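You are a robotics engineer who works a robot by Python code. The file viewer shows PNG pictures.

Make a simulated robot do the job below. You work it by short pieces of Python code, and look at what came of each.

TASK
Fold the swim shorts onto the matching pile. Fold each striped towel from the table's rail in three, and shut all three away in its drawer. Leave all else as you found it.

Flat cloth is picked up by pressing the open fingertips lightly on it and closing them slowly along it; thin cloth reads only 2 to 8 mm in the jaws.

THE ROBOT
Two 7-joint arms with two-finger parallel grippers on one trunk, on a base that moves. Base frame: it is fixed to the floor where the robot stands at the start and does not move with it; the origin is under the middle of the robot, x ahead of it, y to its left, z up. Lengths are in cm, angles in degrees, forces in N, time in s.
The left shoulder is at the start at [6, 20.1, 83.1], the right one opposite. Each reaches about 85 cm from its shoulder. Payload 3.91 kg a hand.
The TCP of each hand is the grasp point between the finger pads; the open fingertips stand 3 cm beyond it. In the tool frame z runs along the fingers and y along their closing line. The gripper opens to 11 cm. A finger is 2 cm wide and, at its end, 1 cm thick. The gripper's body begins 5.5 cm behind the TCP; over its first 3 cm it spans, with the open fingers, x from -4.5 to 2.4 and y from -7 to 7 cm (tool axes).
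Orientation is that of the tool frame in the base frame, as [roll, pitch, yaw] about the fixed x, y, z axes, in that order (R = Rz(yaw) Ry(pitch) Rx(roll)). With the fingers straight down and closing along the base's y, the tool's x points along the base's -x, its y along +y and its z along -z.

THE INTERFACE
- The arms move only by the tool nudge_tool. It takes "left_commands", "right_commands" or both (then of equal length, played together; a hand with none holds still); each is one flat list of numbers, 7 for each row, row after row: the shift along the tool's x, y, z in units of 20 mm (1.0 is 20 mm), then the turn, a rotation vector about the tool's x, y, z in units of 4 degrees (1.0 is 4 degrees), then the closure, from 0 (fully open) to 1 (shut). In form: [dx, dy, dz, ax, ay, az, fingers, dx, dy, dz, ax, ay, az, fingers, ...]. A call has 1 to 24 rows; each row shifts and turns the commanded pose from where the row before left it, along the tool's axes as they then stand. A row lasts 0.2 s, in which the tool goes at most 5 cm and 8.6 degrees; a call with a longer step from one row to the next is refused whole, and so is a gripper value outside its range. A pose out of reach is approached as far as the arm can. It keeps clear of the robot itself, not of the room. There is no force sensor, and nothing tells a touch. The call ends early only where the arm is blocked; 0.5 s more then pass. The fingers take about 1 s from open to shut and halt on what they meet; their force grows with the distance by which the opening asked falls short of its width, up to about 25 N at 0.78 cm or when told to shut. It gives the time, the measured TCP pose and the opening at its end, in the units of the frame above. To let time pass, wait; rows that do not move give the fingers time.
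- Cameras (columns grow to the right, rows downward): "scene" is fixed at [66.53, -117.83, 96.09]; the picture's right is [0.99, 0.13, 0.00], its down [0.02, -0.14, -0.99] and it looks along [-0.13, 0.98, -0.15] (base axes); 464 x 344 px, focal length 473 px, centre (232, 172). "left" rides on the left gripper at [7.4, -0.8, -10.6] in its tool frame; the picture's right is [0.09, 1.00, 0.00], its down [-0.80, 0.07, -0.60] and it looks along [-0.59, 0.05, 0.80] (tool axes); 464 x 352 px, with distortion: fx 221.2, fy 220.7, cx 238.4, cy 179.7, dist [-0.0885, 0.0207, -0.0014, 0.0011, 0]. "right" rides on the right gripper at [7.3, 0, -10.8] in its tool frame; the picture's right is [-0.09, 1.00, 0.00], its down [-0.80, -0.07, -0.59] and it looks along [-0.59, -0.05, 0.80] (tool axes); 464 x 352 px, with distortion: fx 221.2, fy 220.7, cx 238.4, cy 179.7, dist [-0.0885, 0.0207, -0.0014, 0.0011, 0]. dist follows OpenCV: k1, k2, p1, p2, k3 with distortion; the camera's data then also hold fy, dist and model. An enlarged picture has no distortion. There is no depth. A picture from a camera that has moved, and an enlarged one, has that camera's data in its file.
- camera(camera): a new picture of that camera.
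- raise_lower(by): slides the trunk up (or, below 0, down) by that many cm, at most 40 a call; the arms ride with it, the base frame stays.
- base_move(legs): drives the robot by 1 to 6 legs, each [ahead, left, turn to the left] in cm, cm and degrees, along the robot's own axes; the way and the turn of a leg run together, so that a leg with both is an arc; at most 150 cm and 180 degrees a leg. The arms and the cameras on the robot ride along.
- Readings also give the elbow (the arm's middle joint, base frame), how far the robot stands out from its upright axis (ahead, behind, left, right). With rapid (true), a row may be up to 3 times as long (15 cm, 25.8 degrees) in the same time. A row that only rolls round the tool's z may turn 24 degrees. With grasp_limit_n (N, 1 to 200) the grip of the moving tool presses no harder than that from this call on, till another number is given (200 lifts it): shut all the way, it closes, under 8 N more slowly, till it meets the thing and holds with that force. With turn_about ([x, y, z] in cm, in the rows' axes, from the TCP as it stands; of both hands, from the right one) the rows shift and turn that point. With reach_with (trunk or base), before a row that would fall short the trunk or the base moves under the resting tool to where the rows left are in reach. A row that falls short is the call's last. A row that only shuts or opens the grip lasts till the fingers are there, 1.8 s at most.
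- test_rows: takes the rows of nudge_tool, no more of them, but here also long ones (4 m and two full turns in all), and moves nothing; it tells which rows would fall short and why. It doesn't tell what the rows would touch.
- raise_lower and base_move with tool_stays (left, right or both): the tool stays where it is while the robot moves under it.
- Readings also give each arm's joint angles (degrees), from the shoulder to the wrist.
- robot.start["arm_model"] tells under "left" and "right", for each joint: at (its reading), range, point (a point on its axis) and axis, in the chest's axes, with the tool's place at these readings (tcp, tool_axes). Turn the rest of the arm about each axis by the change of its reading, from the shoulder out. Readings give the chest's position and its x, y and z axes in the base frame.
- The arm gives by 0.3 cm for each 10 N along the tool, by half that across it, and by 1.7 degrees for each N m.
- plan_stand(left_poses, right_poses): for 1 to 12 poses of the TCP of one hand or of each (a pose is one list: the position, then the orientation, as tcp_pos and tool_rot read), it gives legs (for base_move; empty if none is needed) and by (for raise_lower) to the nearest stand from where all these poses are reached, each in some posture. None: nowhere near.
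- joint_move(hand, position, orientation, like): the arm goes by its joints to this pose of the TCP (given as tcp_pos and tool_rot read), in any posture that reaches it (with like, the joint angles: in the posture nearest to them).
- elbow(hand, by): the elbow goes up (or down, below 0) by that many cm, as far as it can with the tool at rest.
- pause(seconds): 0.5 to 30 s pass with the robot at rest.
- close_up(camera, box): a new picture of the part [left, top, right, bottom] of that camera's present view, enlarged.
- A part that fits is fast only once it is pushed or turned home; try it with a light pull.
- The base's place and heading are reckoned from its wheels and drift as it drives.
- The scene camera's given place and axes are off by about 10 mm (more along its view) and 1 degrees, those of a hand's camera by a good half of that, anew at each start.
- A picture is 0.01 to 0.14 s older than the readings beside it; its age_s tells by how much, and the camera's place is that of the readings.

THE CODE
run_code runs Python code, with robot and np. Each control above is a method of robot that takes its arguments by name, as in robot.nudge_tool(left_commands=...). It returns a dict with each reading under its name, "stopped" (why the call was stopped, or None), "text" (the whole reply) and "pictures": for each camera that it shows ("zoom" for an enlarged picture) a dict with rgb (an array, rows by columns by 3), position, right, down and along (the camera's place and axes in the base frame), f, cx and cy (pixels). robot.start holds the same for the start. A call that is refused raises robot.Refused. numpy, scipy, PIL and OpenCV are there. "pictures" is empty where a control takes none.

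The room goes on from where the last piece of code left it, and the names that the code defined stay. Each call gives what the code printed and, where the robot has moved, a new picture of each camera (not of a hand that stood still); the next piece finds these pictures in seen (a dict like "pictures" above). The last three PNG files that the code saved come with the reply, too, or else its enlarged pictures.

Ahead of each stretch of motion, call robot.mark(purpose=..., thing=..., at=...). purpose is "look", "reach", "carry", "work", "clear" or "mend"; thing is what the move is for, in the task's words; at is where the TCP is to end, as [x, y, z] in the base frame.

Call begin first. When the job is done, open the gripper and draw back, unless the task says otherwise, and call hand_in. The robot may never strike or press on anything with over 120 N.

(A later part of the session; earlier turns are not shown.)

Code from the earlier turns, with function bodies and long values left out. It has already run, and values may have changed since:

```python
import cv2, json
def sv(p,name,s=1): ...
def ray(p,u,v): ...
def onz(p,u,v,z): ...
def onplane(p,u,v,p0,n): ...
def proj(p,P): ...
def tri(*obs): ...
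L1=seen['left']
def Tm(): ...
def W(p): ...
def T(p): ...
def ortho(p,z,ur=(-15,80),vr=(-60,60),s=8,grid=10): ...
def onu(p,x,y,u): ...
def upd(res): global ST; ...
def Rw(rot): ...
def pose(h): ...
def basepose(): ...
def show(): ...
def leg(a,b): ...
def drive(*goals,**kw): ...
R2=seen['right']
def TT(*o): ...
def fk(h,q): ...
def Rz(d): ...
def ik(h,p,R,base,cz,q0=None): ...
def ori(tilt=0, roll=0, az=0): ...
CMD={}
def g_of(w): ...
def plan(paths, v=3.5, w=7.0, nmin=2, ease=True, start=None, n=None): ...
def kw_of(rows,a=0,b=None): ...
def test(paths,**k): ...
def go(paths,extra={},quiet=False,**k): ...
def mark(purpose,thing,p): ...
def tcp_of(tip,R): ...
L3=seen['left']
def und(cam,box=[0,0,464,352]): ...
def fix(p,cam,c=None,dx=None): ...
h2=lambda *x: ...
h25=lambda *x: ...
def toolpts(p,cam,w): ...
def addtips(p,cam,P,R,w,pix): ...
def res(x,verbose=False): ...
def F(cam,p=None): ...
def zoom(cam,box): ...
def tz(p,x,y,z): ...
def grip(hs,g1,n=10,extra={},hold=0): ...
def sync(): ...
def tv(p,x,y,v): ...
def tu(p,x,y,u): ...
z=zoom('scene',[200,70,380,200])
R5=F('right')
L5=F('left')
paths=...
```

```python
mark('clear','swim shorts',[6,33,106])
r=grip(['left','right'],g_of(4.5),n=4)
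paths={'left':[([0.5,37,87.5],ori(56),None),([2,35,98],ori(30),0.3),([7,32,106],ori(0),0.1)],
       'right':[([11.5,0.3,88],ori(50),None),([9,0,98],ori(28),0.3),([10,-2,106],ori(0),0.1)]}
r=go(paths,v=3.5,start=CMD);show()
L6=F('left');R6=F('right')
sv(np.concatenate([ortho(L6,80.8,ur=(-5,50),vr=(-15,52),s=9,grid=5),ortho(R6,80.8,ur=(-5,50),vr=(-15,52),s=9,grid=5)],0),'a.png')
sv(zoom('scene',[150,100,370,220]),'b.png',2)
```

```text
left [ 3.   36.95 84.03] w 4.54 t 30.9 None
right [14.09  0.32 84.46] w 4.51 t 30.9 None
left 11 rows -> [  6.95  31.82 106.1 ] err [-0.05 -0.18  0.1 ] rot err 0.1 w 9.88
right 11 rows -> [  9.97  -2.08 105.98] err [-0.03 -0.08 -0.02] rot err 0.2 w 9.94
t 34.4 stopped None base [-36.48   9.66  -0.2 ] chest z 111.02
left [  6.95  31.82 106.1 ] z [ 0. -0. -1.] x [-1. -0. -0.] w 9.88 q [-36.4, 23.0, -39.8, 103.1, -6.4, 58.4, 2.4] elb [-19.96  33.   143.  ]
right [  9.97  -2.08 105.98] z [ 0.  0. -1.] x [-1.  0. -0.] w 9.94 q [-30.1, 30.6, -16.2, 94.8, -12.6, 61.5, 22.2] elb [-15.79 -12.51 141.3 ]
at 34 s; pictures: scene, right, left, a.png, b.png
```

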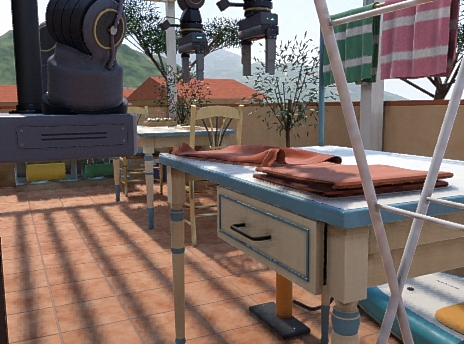

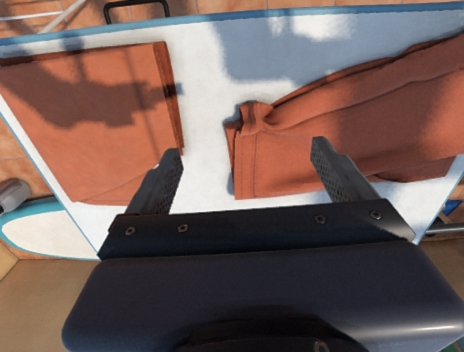

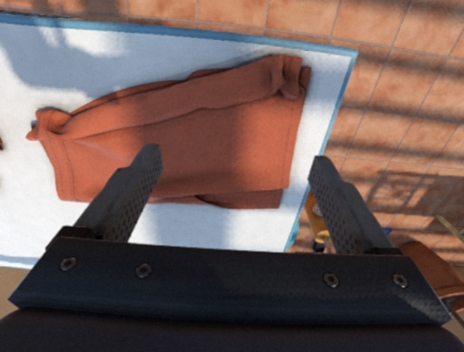

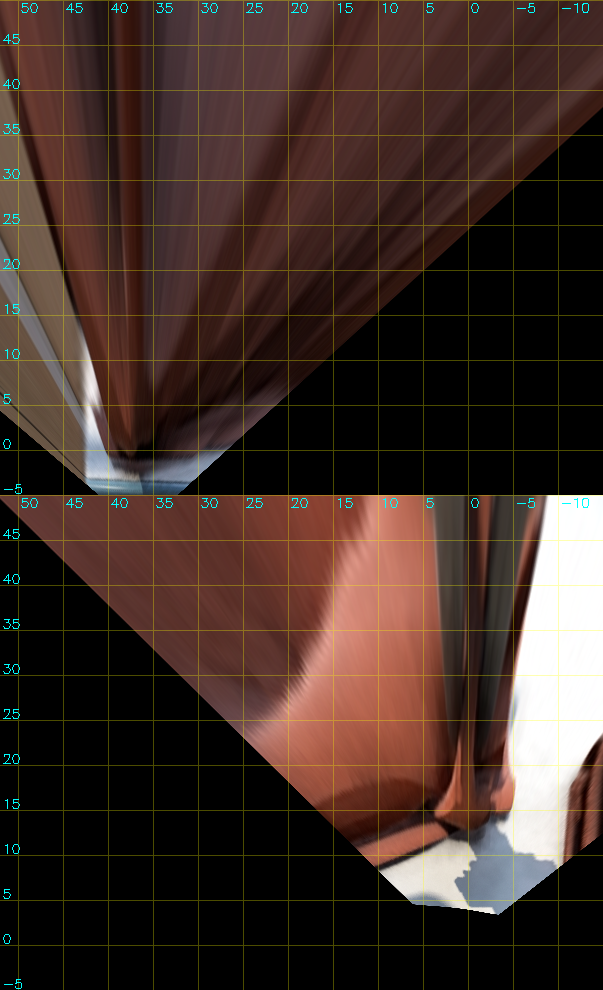

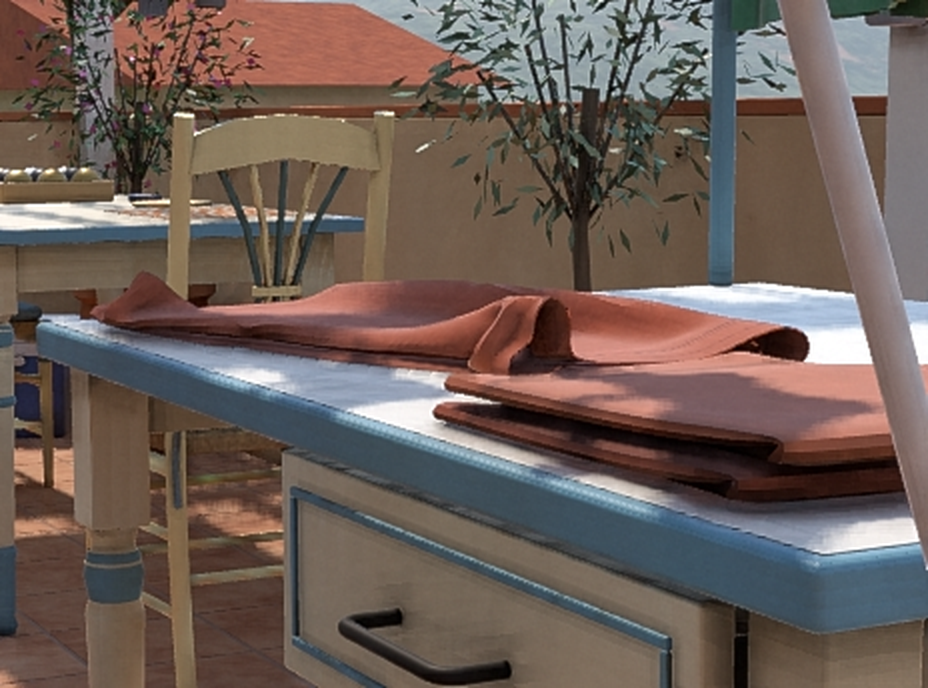

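```python
def F(cam): return fix(robot.camera(camera=cam)['pictures'][cam],cam)
L6=F('left');R6=F('right')
zl6=zoom('left',[10,10,340,260]);zr6=zoom('right',[200,20,464,220])
sv(np.concatenate([ortho(zl6,80.8,ur=(-5,45),vr=(-15,52),s=12,grid=5),ortho(zr6,80.8,ur=(-5,45),vr=(-15,52),s=12,grid=5)],0),'a.png')
sv(zoom('left',[180,35,340,225]),'b.png',2);sv(zoom('right',[210,60,390,210]),'c.png',2)
```

```text
at 34 s; pictures: a.png, b.png, c.png
```

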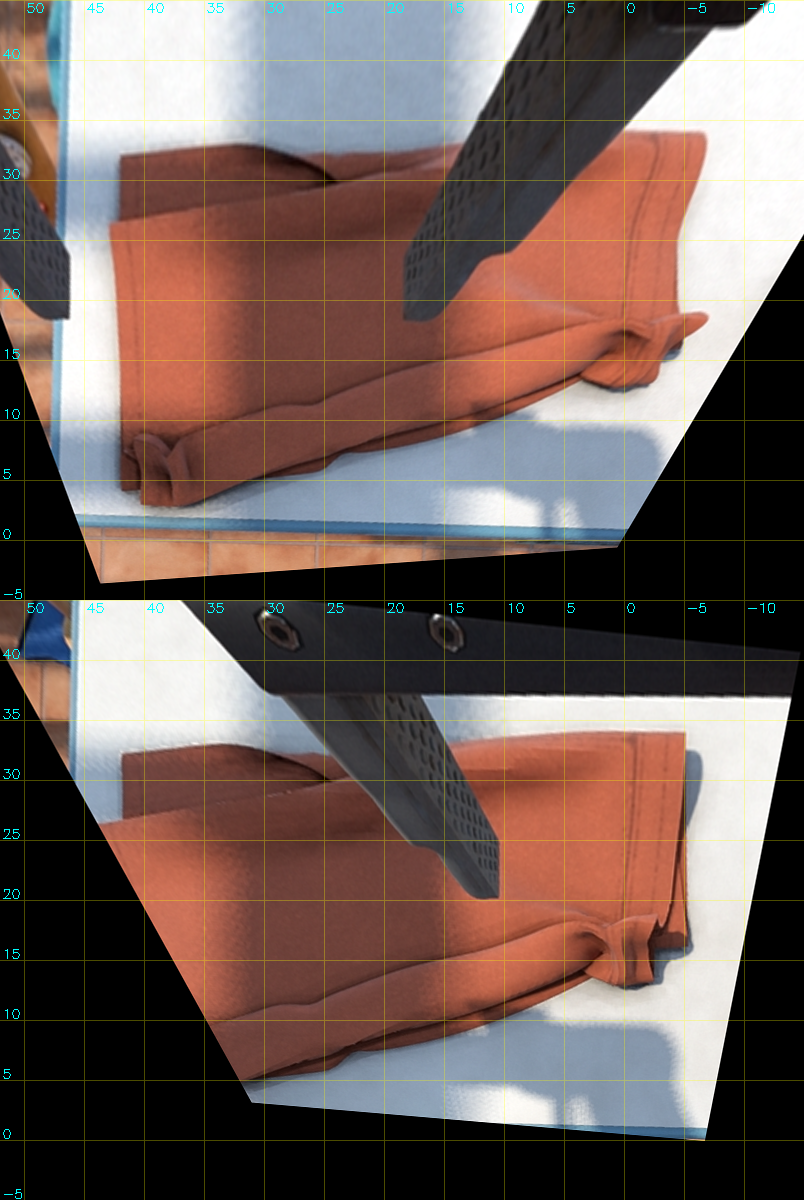

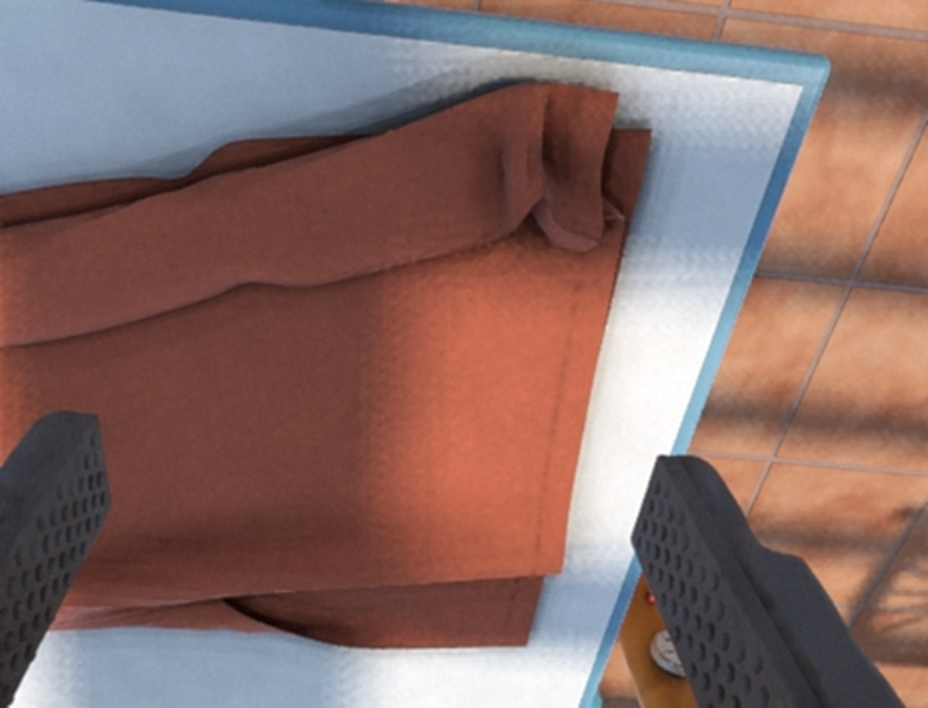

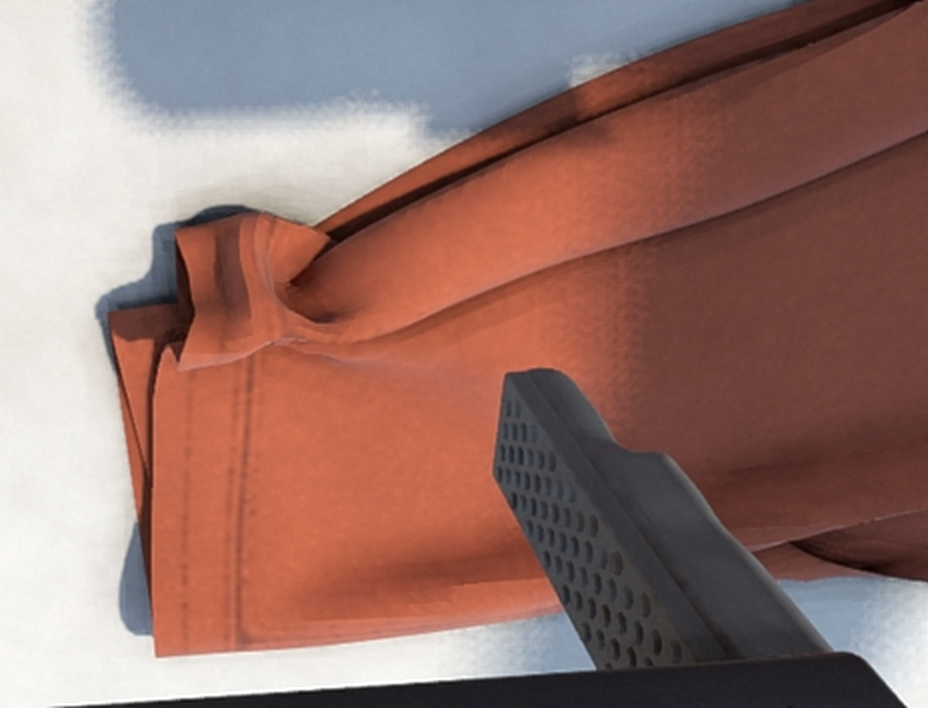

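```python
s1=zoom('scene',[160,130,250,175]);sv(s1,'a.png',2)
s2=zoom('scene',[240,125,350,185]);sv(s2,'b.png',2)
l1=zoom('left',[20,60,180,210]);sv(l1,'c.png',2)
for x,y in((145,273),(350,283),(430,283),(530,297),(470,365),(575,358),(805,345)):
    z=zoom('scene',[150,100,370,220]);print((x,y),[tv(z,x/2,y/2,v) for v in(-3,10,22,38)])
```

```text
(145, 273) [array([-8.88, -3.  , 86.69]), array([-3.93, 10.  , 85.44]), array([ 0.64, 22.  , 84.28]), array([ 6.73, 38.  , 82.73])]
(350, 283) [array([ 3.09, -3.  , 85.64]), array([ 9.64, 10.  , 84.24]), array([15.68, 22.  , 82.95]), array([23.74, 38.  , 81.23])]
(430, 283) [array([ 8.11, -3.  , 85.41]), array([15.33, 10.  , 83.99]), array([21.99, 22.  , 82.67]), array([30.87, 38.  , 80.92])]
(530, 297) [array([14.69, -3.  , 84.31]), array([22.79, 10.  , 82.74]), array([30.26, 22.  , 81.29]), array([40.23, 38.  , 79.35])]
(470, 365) [array([10.74, -3.  , 80.61]), array([18.31, 10.  , 78.55]), array([25.29, 22.  , 76.64]), array([34.61, 38.  , 74.09])]
(575, 358) [array([17.83, -3.  , 80.58]), array([26.35, 10.  , 78.51]), array([34.21, 22.  , 76.59]), array([44.69, 38.  , 74.04])]
(805, 345) [array([34.85, -3.  , 80.35]), array([45.63, 10.  , 78.25]), array([55.59, 22.  , 76.31]), array([68.86, 38.  , 73.72])]
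at 34 s; pictures: a.png, b.png, c.png
```

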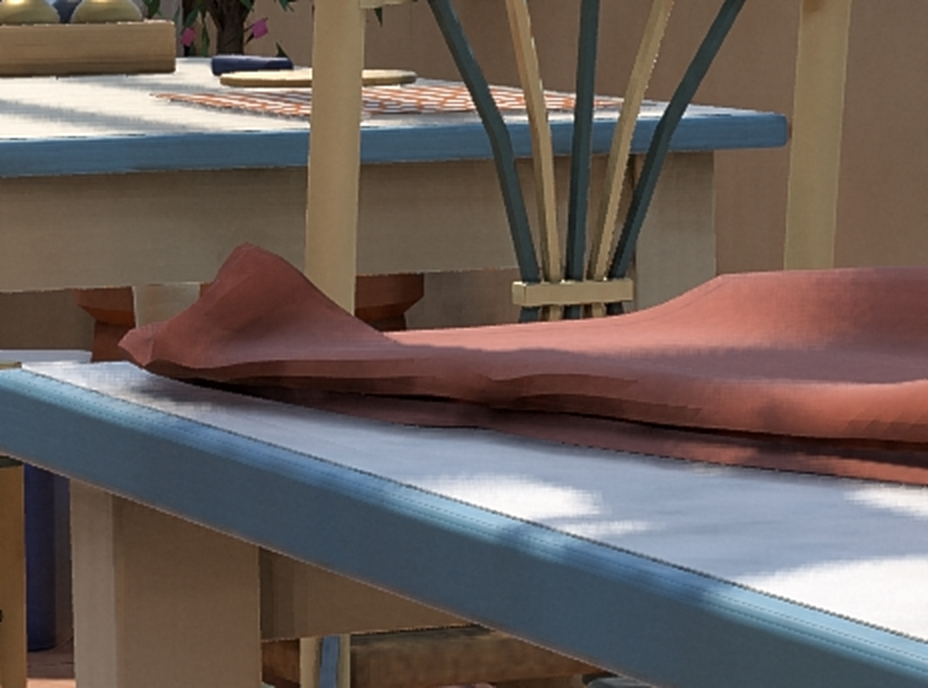

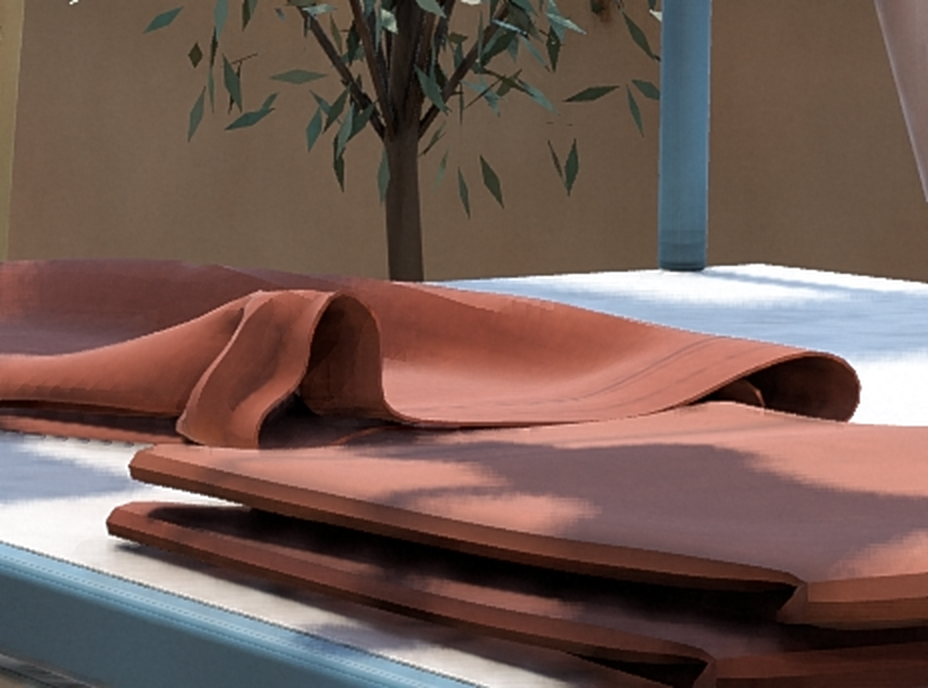

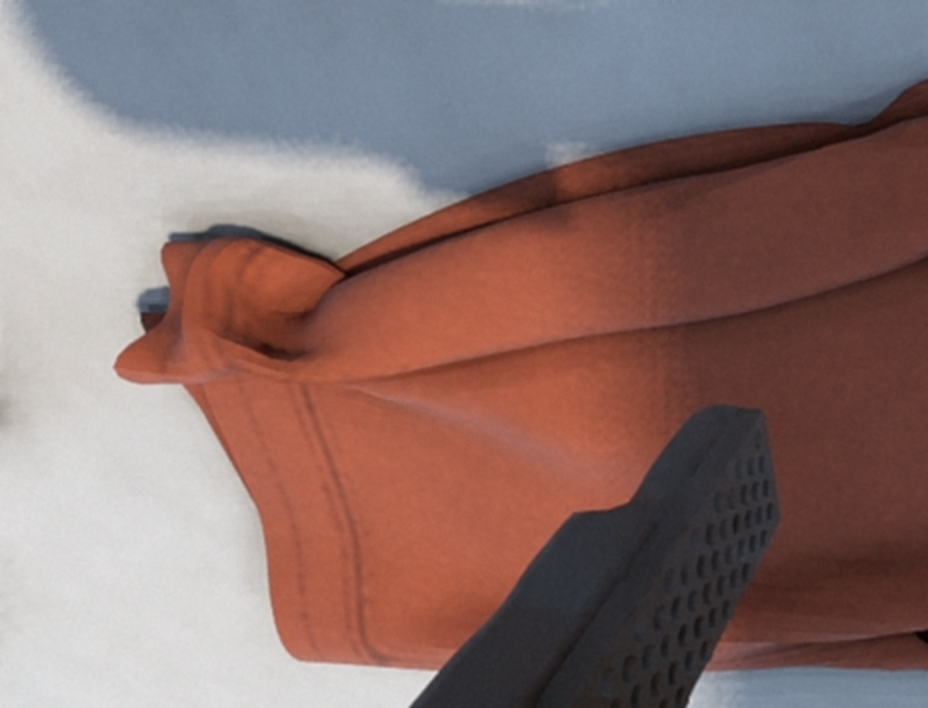

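```python
ZT=79.85
def edge_pts(p,kind,lo,hi,step=3):
    # white/blue boundary of the table top, sampled in an ortho strip
    out=[]
    for c in np.arange(lo,hi,step):
        t=np.arange(-3,3,0.05)
        if kind=='front': P=np.stack([0.3+t,np.full_like(t,c)],1)
        if kind=='back': P=np.stack([69-t,np.full_like(t,c)],1)
        if kind=='left': P=np.stack([np.full_like(t,c),46.2-t],1)
        if kind=='right': P=np.stack([np.full_like(t,c),-46.2+t],1)
        Pw=W(np.c_[P,np.full(len(t),ZT)]);q=proj(p,Pw).astype(np.float32)
        H,Wd=p['rgb'].shape[:2]
        if q.min()<1 or q[:,0].max()>Wd-2 or q[:,1].max()>H-2 or ((Pw-p['position'])@p['along']).min()<0: continue
        c_=cv2.remap(p['rgb'],q[:,:1],q[:,1:],cv2.INTER_LINEAR)[:,0].astype(float)
        sat=(c_[:,2]-c_[:,0])/(c_[:,2]+c_[:,0]+1);from scipy.ndimage import gaussian_filter1d as gf
        sat=gf(sat,2);i=np.argmax(sat)
        if sat[i]<0.17 or i>len(t)-22 or c_[min(i+35,len(t)-1)].min()<90: continue
        d=-np.gradient(sat);j=i+np.argmax(d[i:i+30]);out.append(P[j])
    return np.array(out)
lf=zoom('left',[0,0,464,352]);rf=zoom('right',[0,0,464,352])
for nm,p in(('L6',L6),('R6',R6),('R2',fix(R2,'right')),('L1',fix(L1,'left')),('L3',fix(L3,'left'))):
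    for k,lo,hi in(('front',-45,46),('left',2,64),('right',2,64),('back',-44,44)):
        e=edge_pts(p,k,lo,hi)
        if len(e)>2:
            x,y=(e[:,1],e[:,0]) if k in('front','back') else (e[:,0],e[:,1]);c=np.polyfit(x,y,1)
            print(nm,k,len(e),'range',x.min(),x.max(),'slope deg %.2f'%np.degrees(c[0]),'at0 %.2f'%c[1],'rms %.2f'%np.std(y-np.polyval(c,x)))
b=basepose()
for h,ro,pts in(('left',-90,[([8,33,84],4),([33,34,109],20),([3,34,84],55)]),('right',90,[([16,-0.5,84.5],0),([33,0,98],20),([15,0,84.5],50)])):
    q=None
    for p,t in pts:
        q,e,P=ik(h,p,ori(t,ro),b,111,q);print(h,p,q,round(e,2),P[3])
```

```text
L6 front 4 range 30.0 45.0 slope deg 1.63 at0 0.88 rms 0.02
L6 left 8 range 5.0 44.0 slope deg -1.32 at0 47.70 rms 0.06
R6 front 5 range -33.0 -18.0 slope deg 1.47 at0 1.15 rms 0.01
R6 left 4 range 41.0 53.0 slope deg -6.88 at0 52.90 rms 0.42
R2 front 17 range -45.0 18.0 slope deg 1.44 at0 0.94 rms 0.03
L1 front 19 range -42.0 12.0 slope deg 1.40 at0 0.98 rms 0.02
L1 left 8 range 26.0 56.0 slope deg 0.24 at0 47.10 rms 0.73
L3 left 4 range 29.0 53.0 slope deg -1.59 at0 47.72 rms 0.02
L3 back 4 range 22.0 40.0 slope deg 4.07 at0 67.68 rms 0.05
left [8, 33, 84] [  0.72  46.92  -9.58 108.97 -35.51  21.73 -64.57] 0.0 [ -5.86  37.95 132.64]
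left [33, 34, 109] [ -0.9   49.42   2.19  48.67 -23.93  63.49 -84.03] 0.0 [ -4.88  36.91 131.85]
left [3, 34, 84] [  18.47   61.53   -9.68  138.7   -12.71  -78.49 -109.27] 0.01 [ -2.33  44.09 122.97]
right [16, -0.5, 84.5] [ -6.45  60.88   3.91  84.6  -34.99  43.41 -54.12] 0.0 [ -1.37 -13.08 127.67]
right [33, 0, 98] [ -9.52  62.22   5.86  53.9  -35.79  52.51 -62.86] 0.0 [ -1.21 -11.31 127.58]
right [15, 0, 84.5] [  23.48   74.44   36.9   116.15 -154.99   68.64   27.16] 0.01 [ -0.87 -25.86 115.15]
at 34 s; pictures: 061_zoom.png, 062_zoom.png
```

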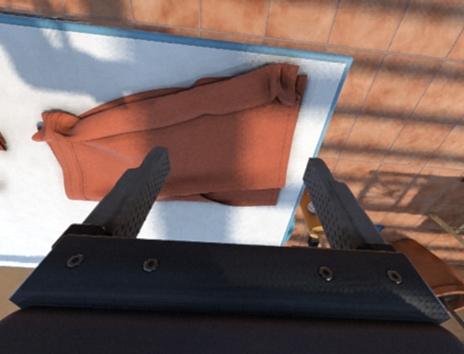

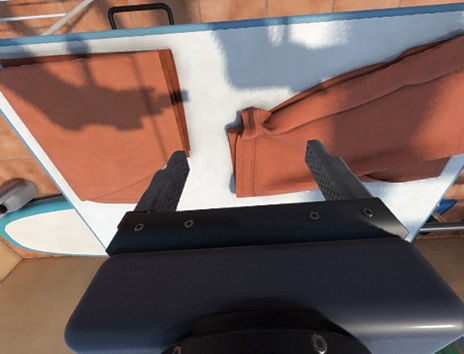

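```python
TO=W([0.97,0.85,0]);TH=np.radians(32.55);sync();show()
sv(np.concatenate([ortho(zl6,81.3,ur=(-5,40),vr=(-15,52),s=12,grid=5),ortho(zr6,81.3,ur=(-5,40),vr=(-15,52),s=12,grid=5)],0),'a.png')
pl=[6.5,32.5,91];pr=[15.5,-0.5,92]
paths={'left':[([6.5,32,100],ori(2,-50),0.4),(pl,ori(4,-90),g_of(4.6))],'right':[([14,-1,100],ori(0,50),0.3),(pr,ori(0,90),g_of(7.5))]}
test(paths,start=CMD)
mark('mend','swim shorts',pl)
r=go(paths,start=CMD);show()
```

```text
t 34.4 stopped None base [-37.66   7.86   1.25] chest z 111.02
left [  5.2   31.11 106.1 ] z [ 0. -0. -1.] x [-1.   -0.03 -0.  ] w 9.88 q [-36.4, 23.0, -39.8, 103.1, -6.4, 58.4, 2.4] elb [-21.73  31.61 143.  ]
right [  9.07  -2.7  105.98] z [ 0.  0. -1.] x [-1.   -0.02 -0.  ] w 9.94 q [-30.1, 30.6, -16.2, 94.8, -12.6, 61.5, 22.2] elb [-16.42 -13.78 141.3 ]
every row is in reach
left 15 rows -> [ 6.49 32.6  90.93] err [-0.01  0.1  -0.07] rot err 0.5 w 4.59
right 15 rows -> [15.54 -0.49 91.91] err [ 0.04  0.01 -0.09] rot err 0.5 w 7.53
t 38.3 stopped None base [-37.66   7.86   1.25] chest z 111.02
left [ 6.49 32.6  90.93] z [ 0.06 -0.   -1.  ] x [ 0.01  1.   -0.  ] w 4.59 q [-7.2, 36.8, -15.6, 109.8, -20.6, 30.4, -79.8] elb [-12.3   35.43 137.3 ]
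right [15.54 -0.49 91.91] z [-0.01 -0.01 -1.  ] x [ 0.   -1.    0.01] w 7.53 q [-10.6, 52.7, 3.2, 84.3, -28.8, 51.8, -56.4] elb [ -4.93 -13.99 132.  ]
at 38 s; pictures: scene, right, left, a.png
```

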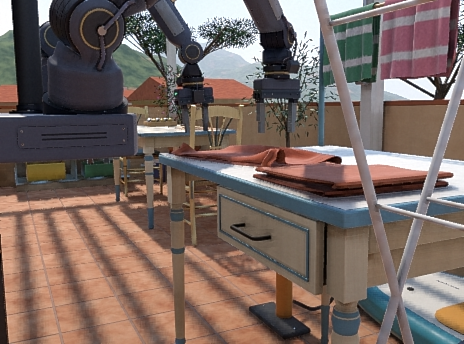

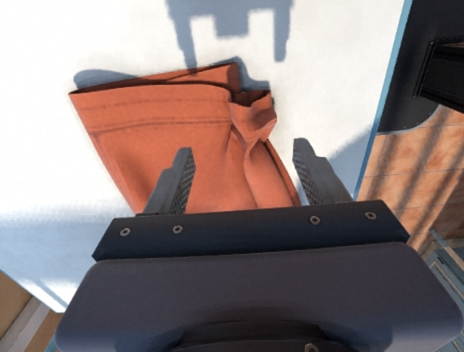

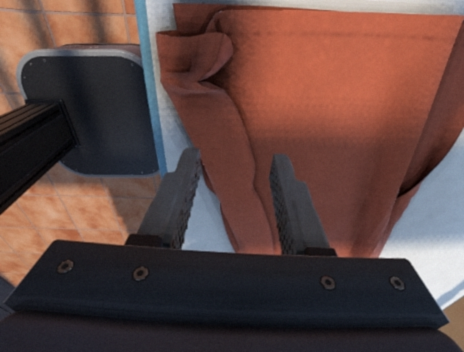

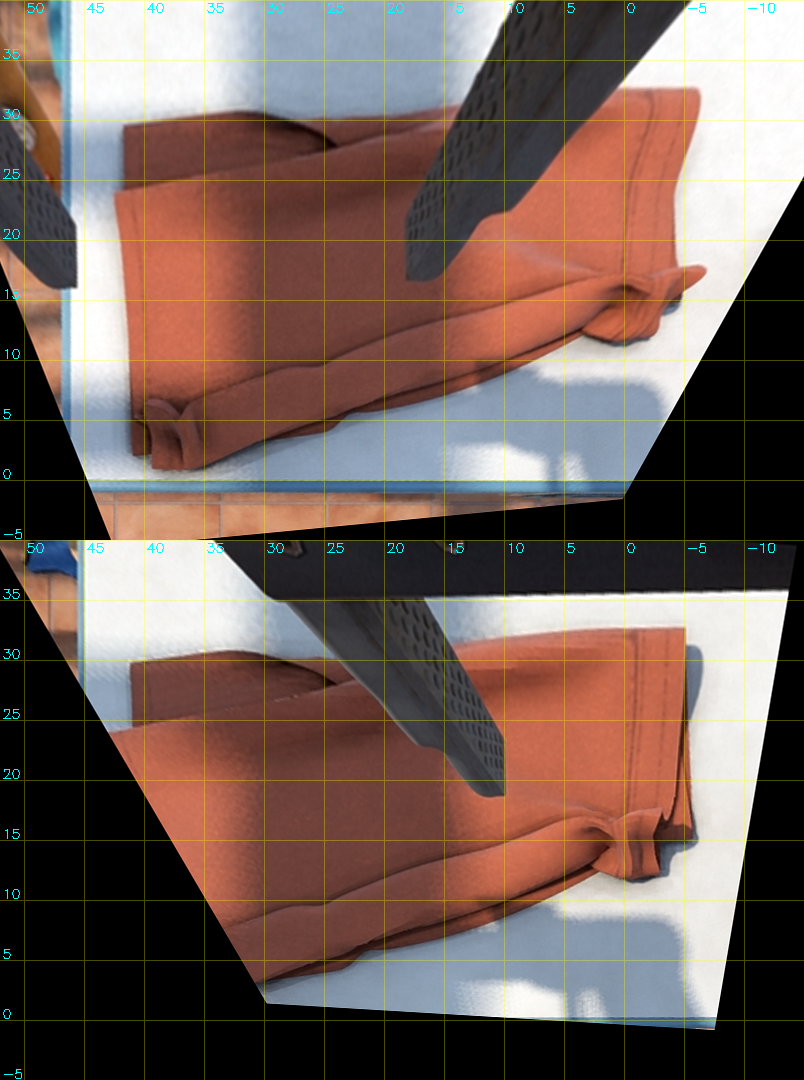

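```python
def draw(p,pts,s=2,col=(0,255,0)):
    im=cv2.resize(p['rgb'],None,fx=s,fy=s,interpolation=cv2.INTER_CUBIC)
    for seg in pts:
        q=(proj(p,W(np.atleast_2d(seg)))*s).astype(int)
        if len(q)==1: cv2.circle(im,tuple(int(x) for x in q[0]),4,col,1)
        else: cv2.polylines(im,[q.reshape(-1,1,2)],False,col,1)
    return im
def tips(c,R,w):
    c=np.array(c,float);return [[c+R@[x,s*y,0] for x,y in((1,w/2),(-1,w/2),(-1,w/2+1),(1,w/2+1),(1,w/2))] for s in(-1,1)]
a=zoom('left',[130,0,330,190]);b=zoom('right',[170,40,330,190])
sv(draw(a,tips([6.6,32.5,81],ori(4,-90),4.6)),'a.png');sv(draw(b,tips([15.3,-0.8,81.3],ori(0,90),7.5)),'b.png')
```

```text
at 38 s; pictures: a.png, b.png
```

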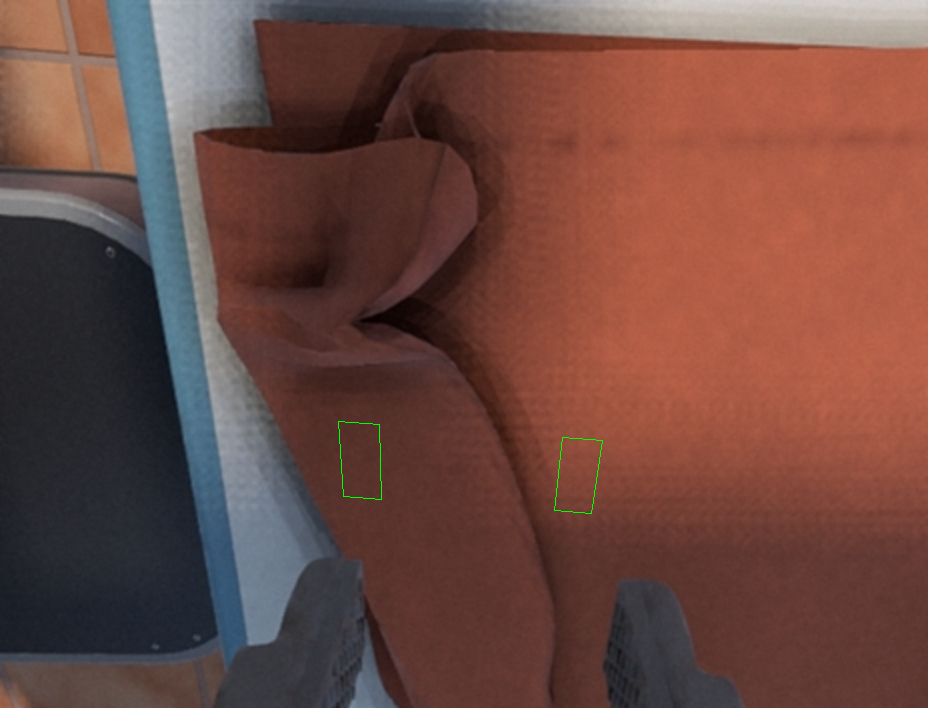

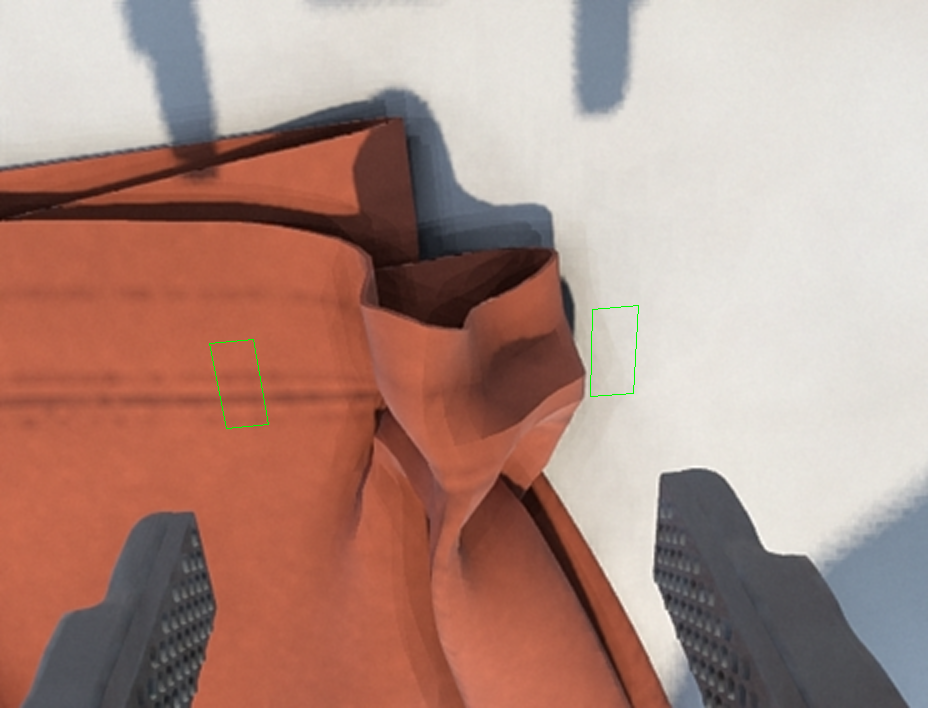

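```python
tipL=np.array([5.5,38.0,81.0]);tipR=np.array([14.8,-1.2,81.8]);RL=ori(4,-90);RR=ori(0,90)
sv(draw(a,tips(tipL,RL,4.6)),'a.png')
pl=tcp_of(tipL,RL);pr=tcp_of(tipR,RR)
mark('mend','swim shorts',pl)
r=go({'left':[(pl+[0,-0.3,3.5],RL,None),(pl,RL,None)],'right':[(pr+[0,0,3.5],RR,None),(pr,RR,None)]},v=[2,1.0],start=CMD)
sv(zoom('left',[130,60,330,212]),'b.png',2);sv(zoom('right',[140,60,340,212]),'c.png',2)
```

```text
left 8 rows -> [ 5.23 38.1  84.05] err [-0.06  0.1   0.06] rot err 0.5 w 4.59
right 8 rows -> [14.79 -1.23 84.73] err [-0.01 -0.03 -0.07] rot err 0.5 w 7.53
at 40 s; pictures: scene, right, left, a.png, b.png, c.png
```

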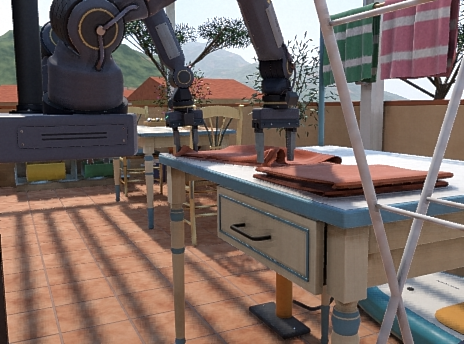

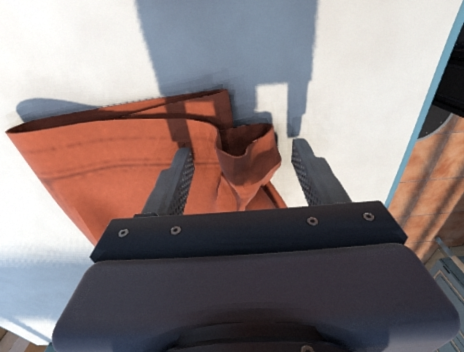

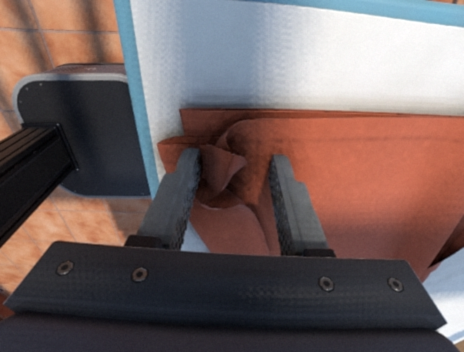

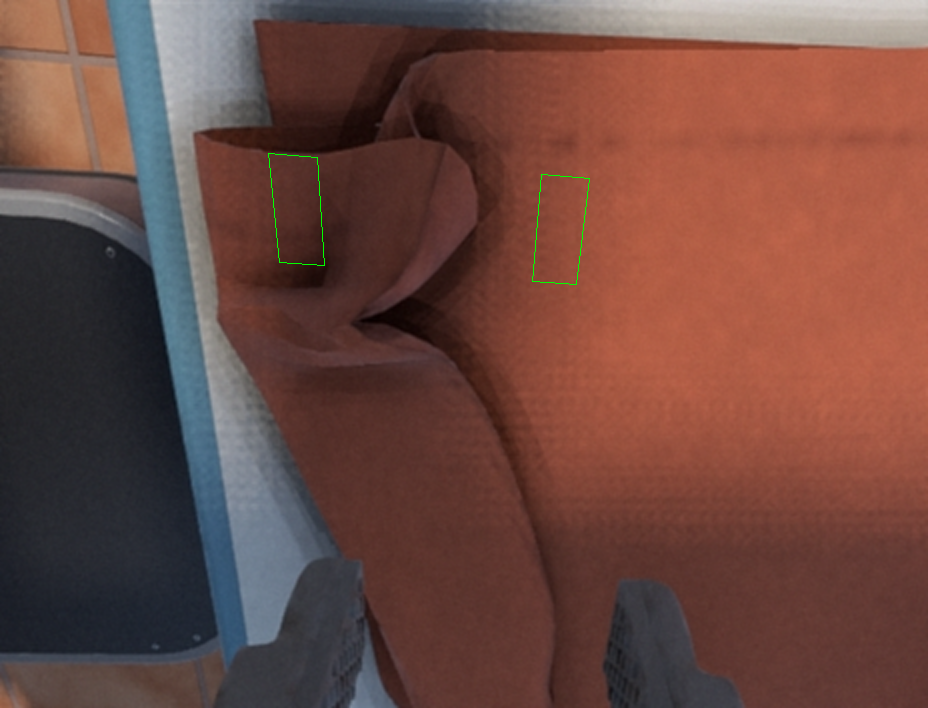

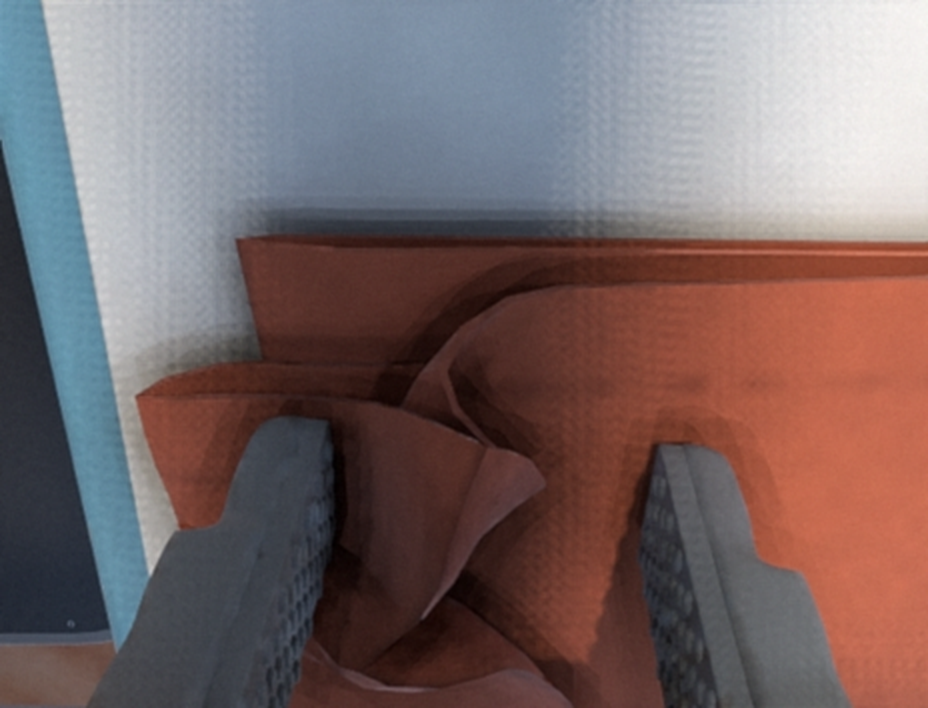

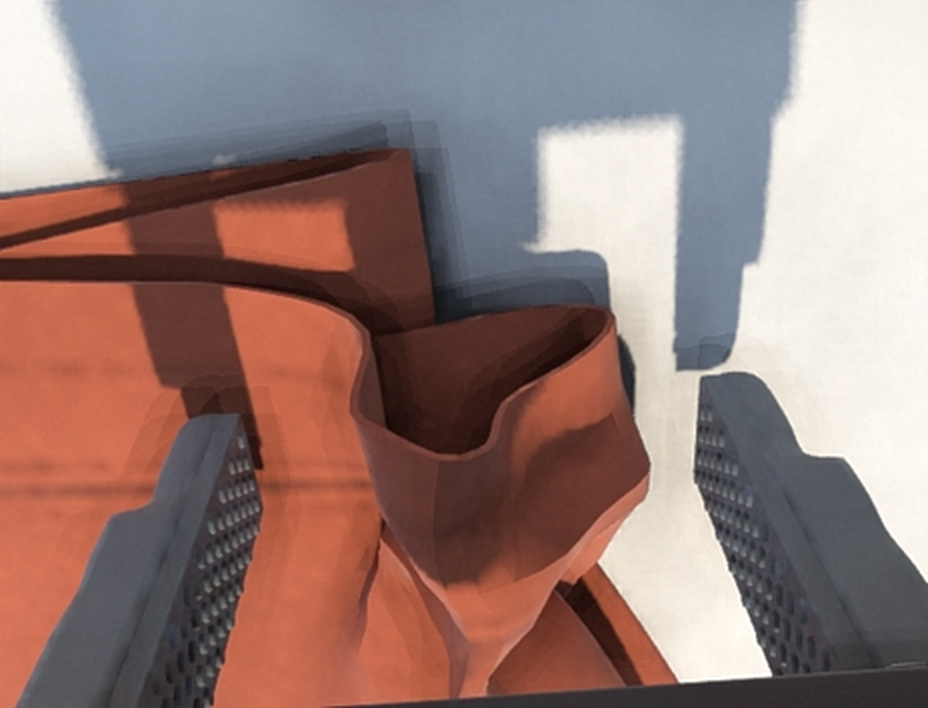

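```python
mark('mend','swim shorts',CMD['left'][0])
r=go({'left':[(CMD['left'][0]+[-0.8,0,0],None,1.0)],'right':[(None,None,1.0)]},n=7,ease=False,start=CMD)
sv(zoom('left',[130,60,330,212]),'a.png',2);sv(zoom('right',[140,60,340,212]),'b.png',2)
```

```text
left 7 rows -> [ 4.52 38.1  84.  ] err [0.03 0.1  0.01] rot err 0.4 w 0.38
right 7 rows -> [14.78 -1.16 84.77] err [-0.02  0.04 -0.03] rot err 0.3 w 0.43
at 43 s; pictures: scene, right, left, a.png, b.png
```

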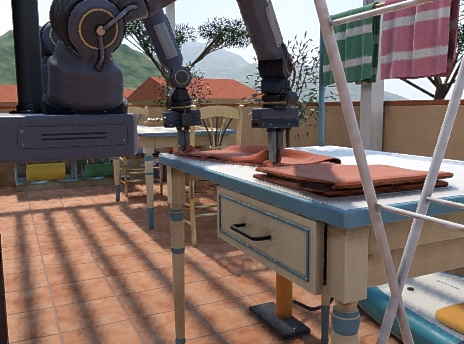

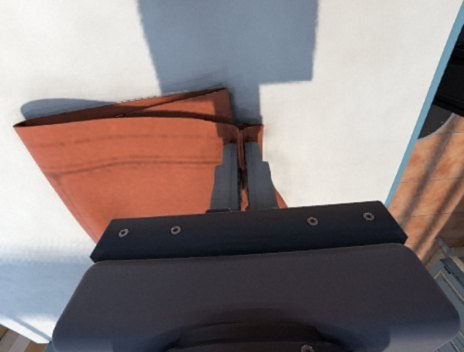

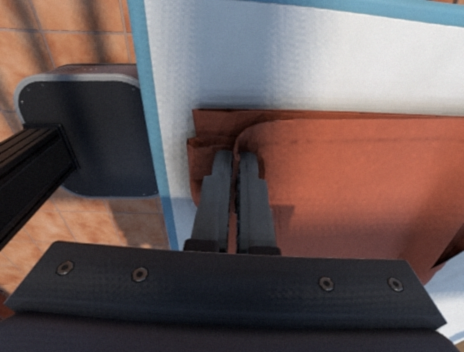

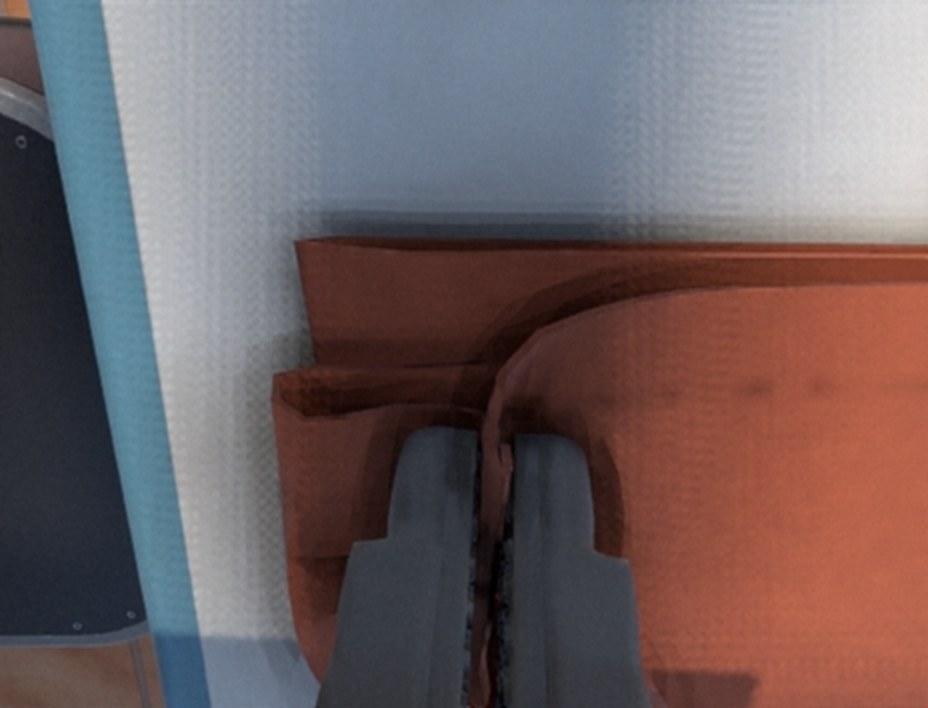

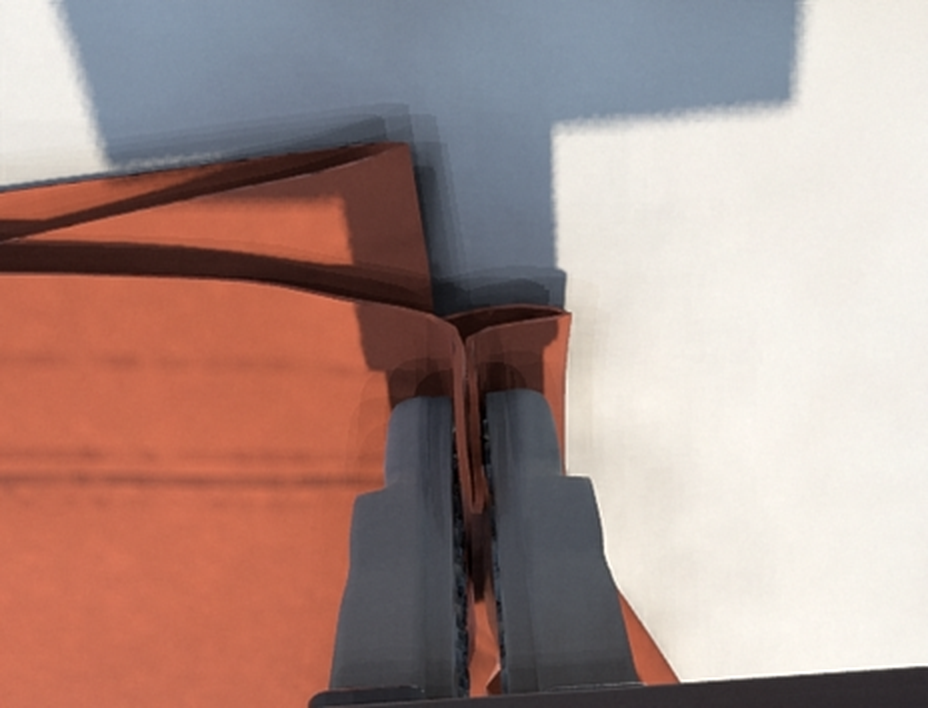

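```python
def wp(tip,R,g=None): return (tcp_of(tip,R),R,g)
paths={'left':[wp([10,38.8,93],ori(10,-90)),wp([22,39.3,103],ori(12,-90)),wp([35,39.5,106.5],ori(12,-90))],
       'right':[wp([18,-2,89],ori(8,90)),wp([26,-2.7,94.5],ori(8,90)),wp([35,-3,96.8],ori(8,90))]}
test(paths,start=CMD)
mark('mend','swim shorts',paths['left'][-1][0])
r=go(paths,v=3,start=CMD);show()
sv(zoom('scene',[170,50,390,200]),'a.png',2);sv(zoom('left',[60,0,400,250]),'b.png',2);sv(zoom('right',[60,0,400,250]),'c.png',2)
```

```text
left hand would fall short: row 13 (row 13: joint 4 at its end (1 is at the shoulder); short by 0.9 cm and 0.0 degrees; no clear posture reaches the last pose from here; it does with the base 10.0 cm ahead and 0.0 to the left; it does with the tool turned by [29.0, -7.0, 4.0] degrees about the base axes; with reach_with the robot looks for a place from which the rows are in reach)
!! time: 47.0
left_tcp_pos: [56.49, 42.67, 109.35]
left_tool_rot: [167.9, -0.1, 122.4]
left_gripper_width: 0.38
left_joint angles: [2.6, 70.3, -6.3, 1.9, -12.6, 93.6, -100.1]
left_elbow: [30.5, 19.6, 121.2]
left hand out of reach, approached as far as the arm can: row 15 (row 15: joint 4 at its end (1 is at the shoulder); short by 0.9 cm and 0.0 degrees)
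right_tcp_pos: [80.11, 7.49, 99.67]
right_tool_rot: [-172.2, 0.0, -57.2]
right_gripper_width: 0.43
right_joint angles: [-8.6, 76.0, 5.8, 18.1, -27.0, 82.0, -77.7]
right_elbow: [55.4, -16.3, 120.4]
left joints allow a turn about the tool's z of: [70.0, -270.0]
right joints allow a turn about the tool's z of: [250.0, -90.0]
trunk travel left (down, up): [-55.5, 3.5]
robot x, y, heading: [13.35, -22.39, 33.8]
stands out: [77.0, 29.0, 40.0, 29.0]
chest position: [13.56, -22.26, 110.98]
chest axes: [[0.8307, 0.5568, -0.0035], [-0.5568, 0.8307, -0.0004], [0.0027, 0.0023, 1.0]]
left 15 rows -> [ 33.7   39.49 109.35] err [-0.67 -0.01 -0.08] rot err 0.2 w 0.38
right 15 rows -> [34.69 -2.87 99.67] err [ 0.1   0.13 -0.1 ] rot err 0.3 w 0.43
t 47.0 stopped None base [-37.66   7.86   1.25] chest z 110.98
left [ 33.7   39.49 109.35] z [ 0.21  0.   -0.98] x [0. 1. 0.] w 0.38 q [2.6, 70.3, -6.3, 1.9, -12.6, 93.6, -100.1] elb [ -0.62  34.03 121.2 ]
right [34.69 -2.87 99.67] z [ 0.14  0.   -0.99] x [ 0. -1. -0.] w 0.43 q [-8.6, 76.0, 5.8, 18.1, -27.0, 82.0, -77.7] elb [  1.06  -9.63 120.4 ]
at 48 s; pictures: scene, right, left, a.png, b.png, c.png
```

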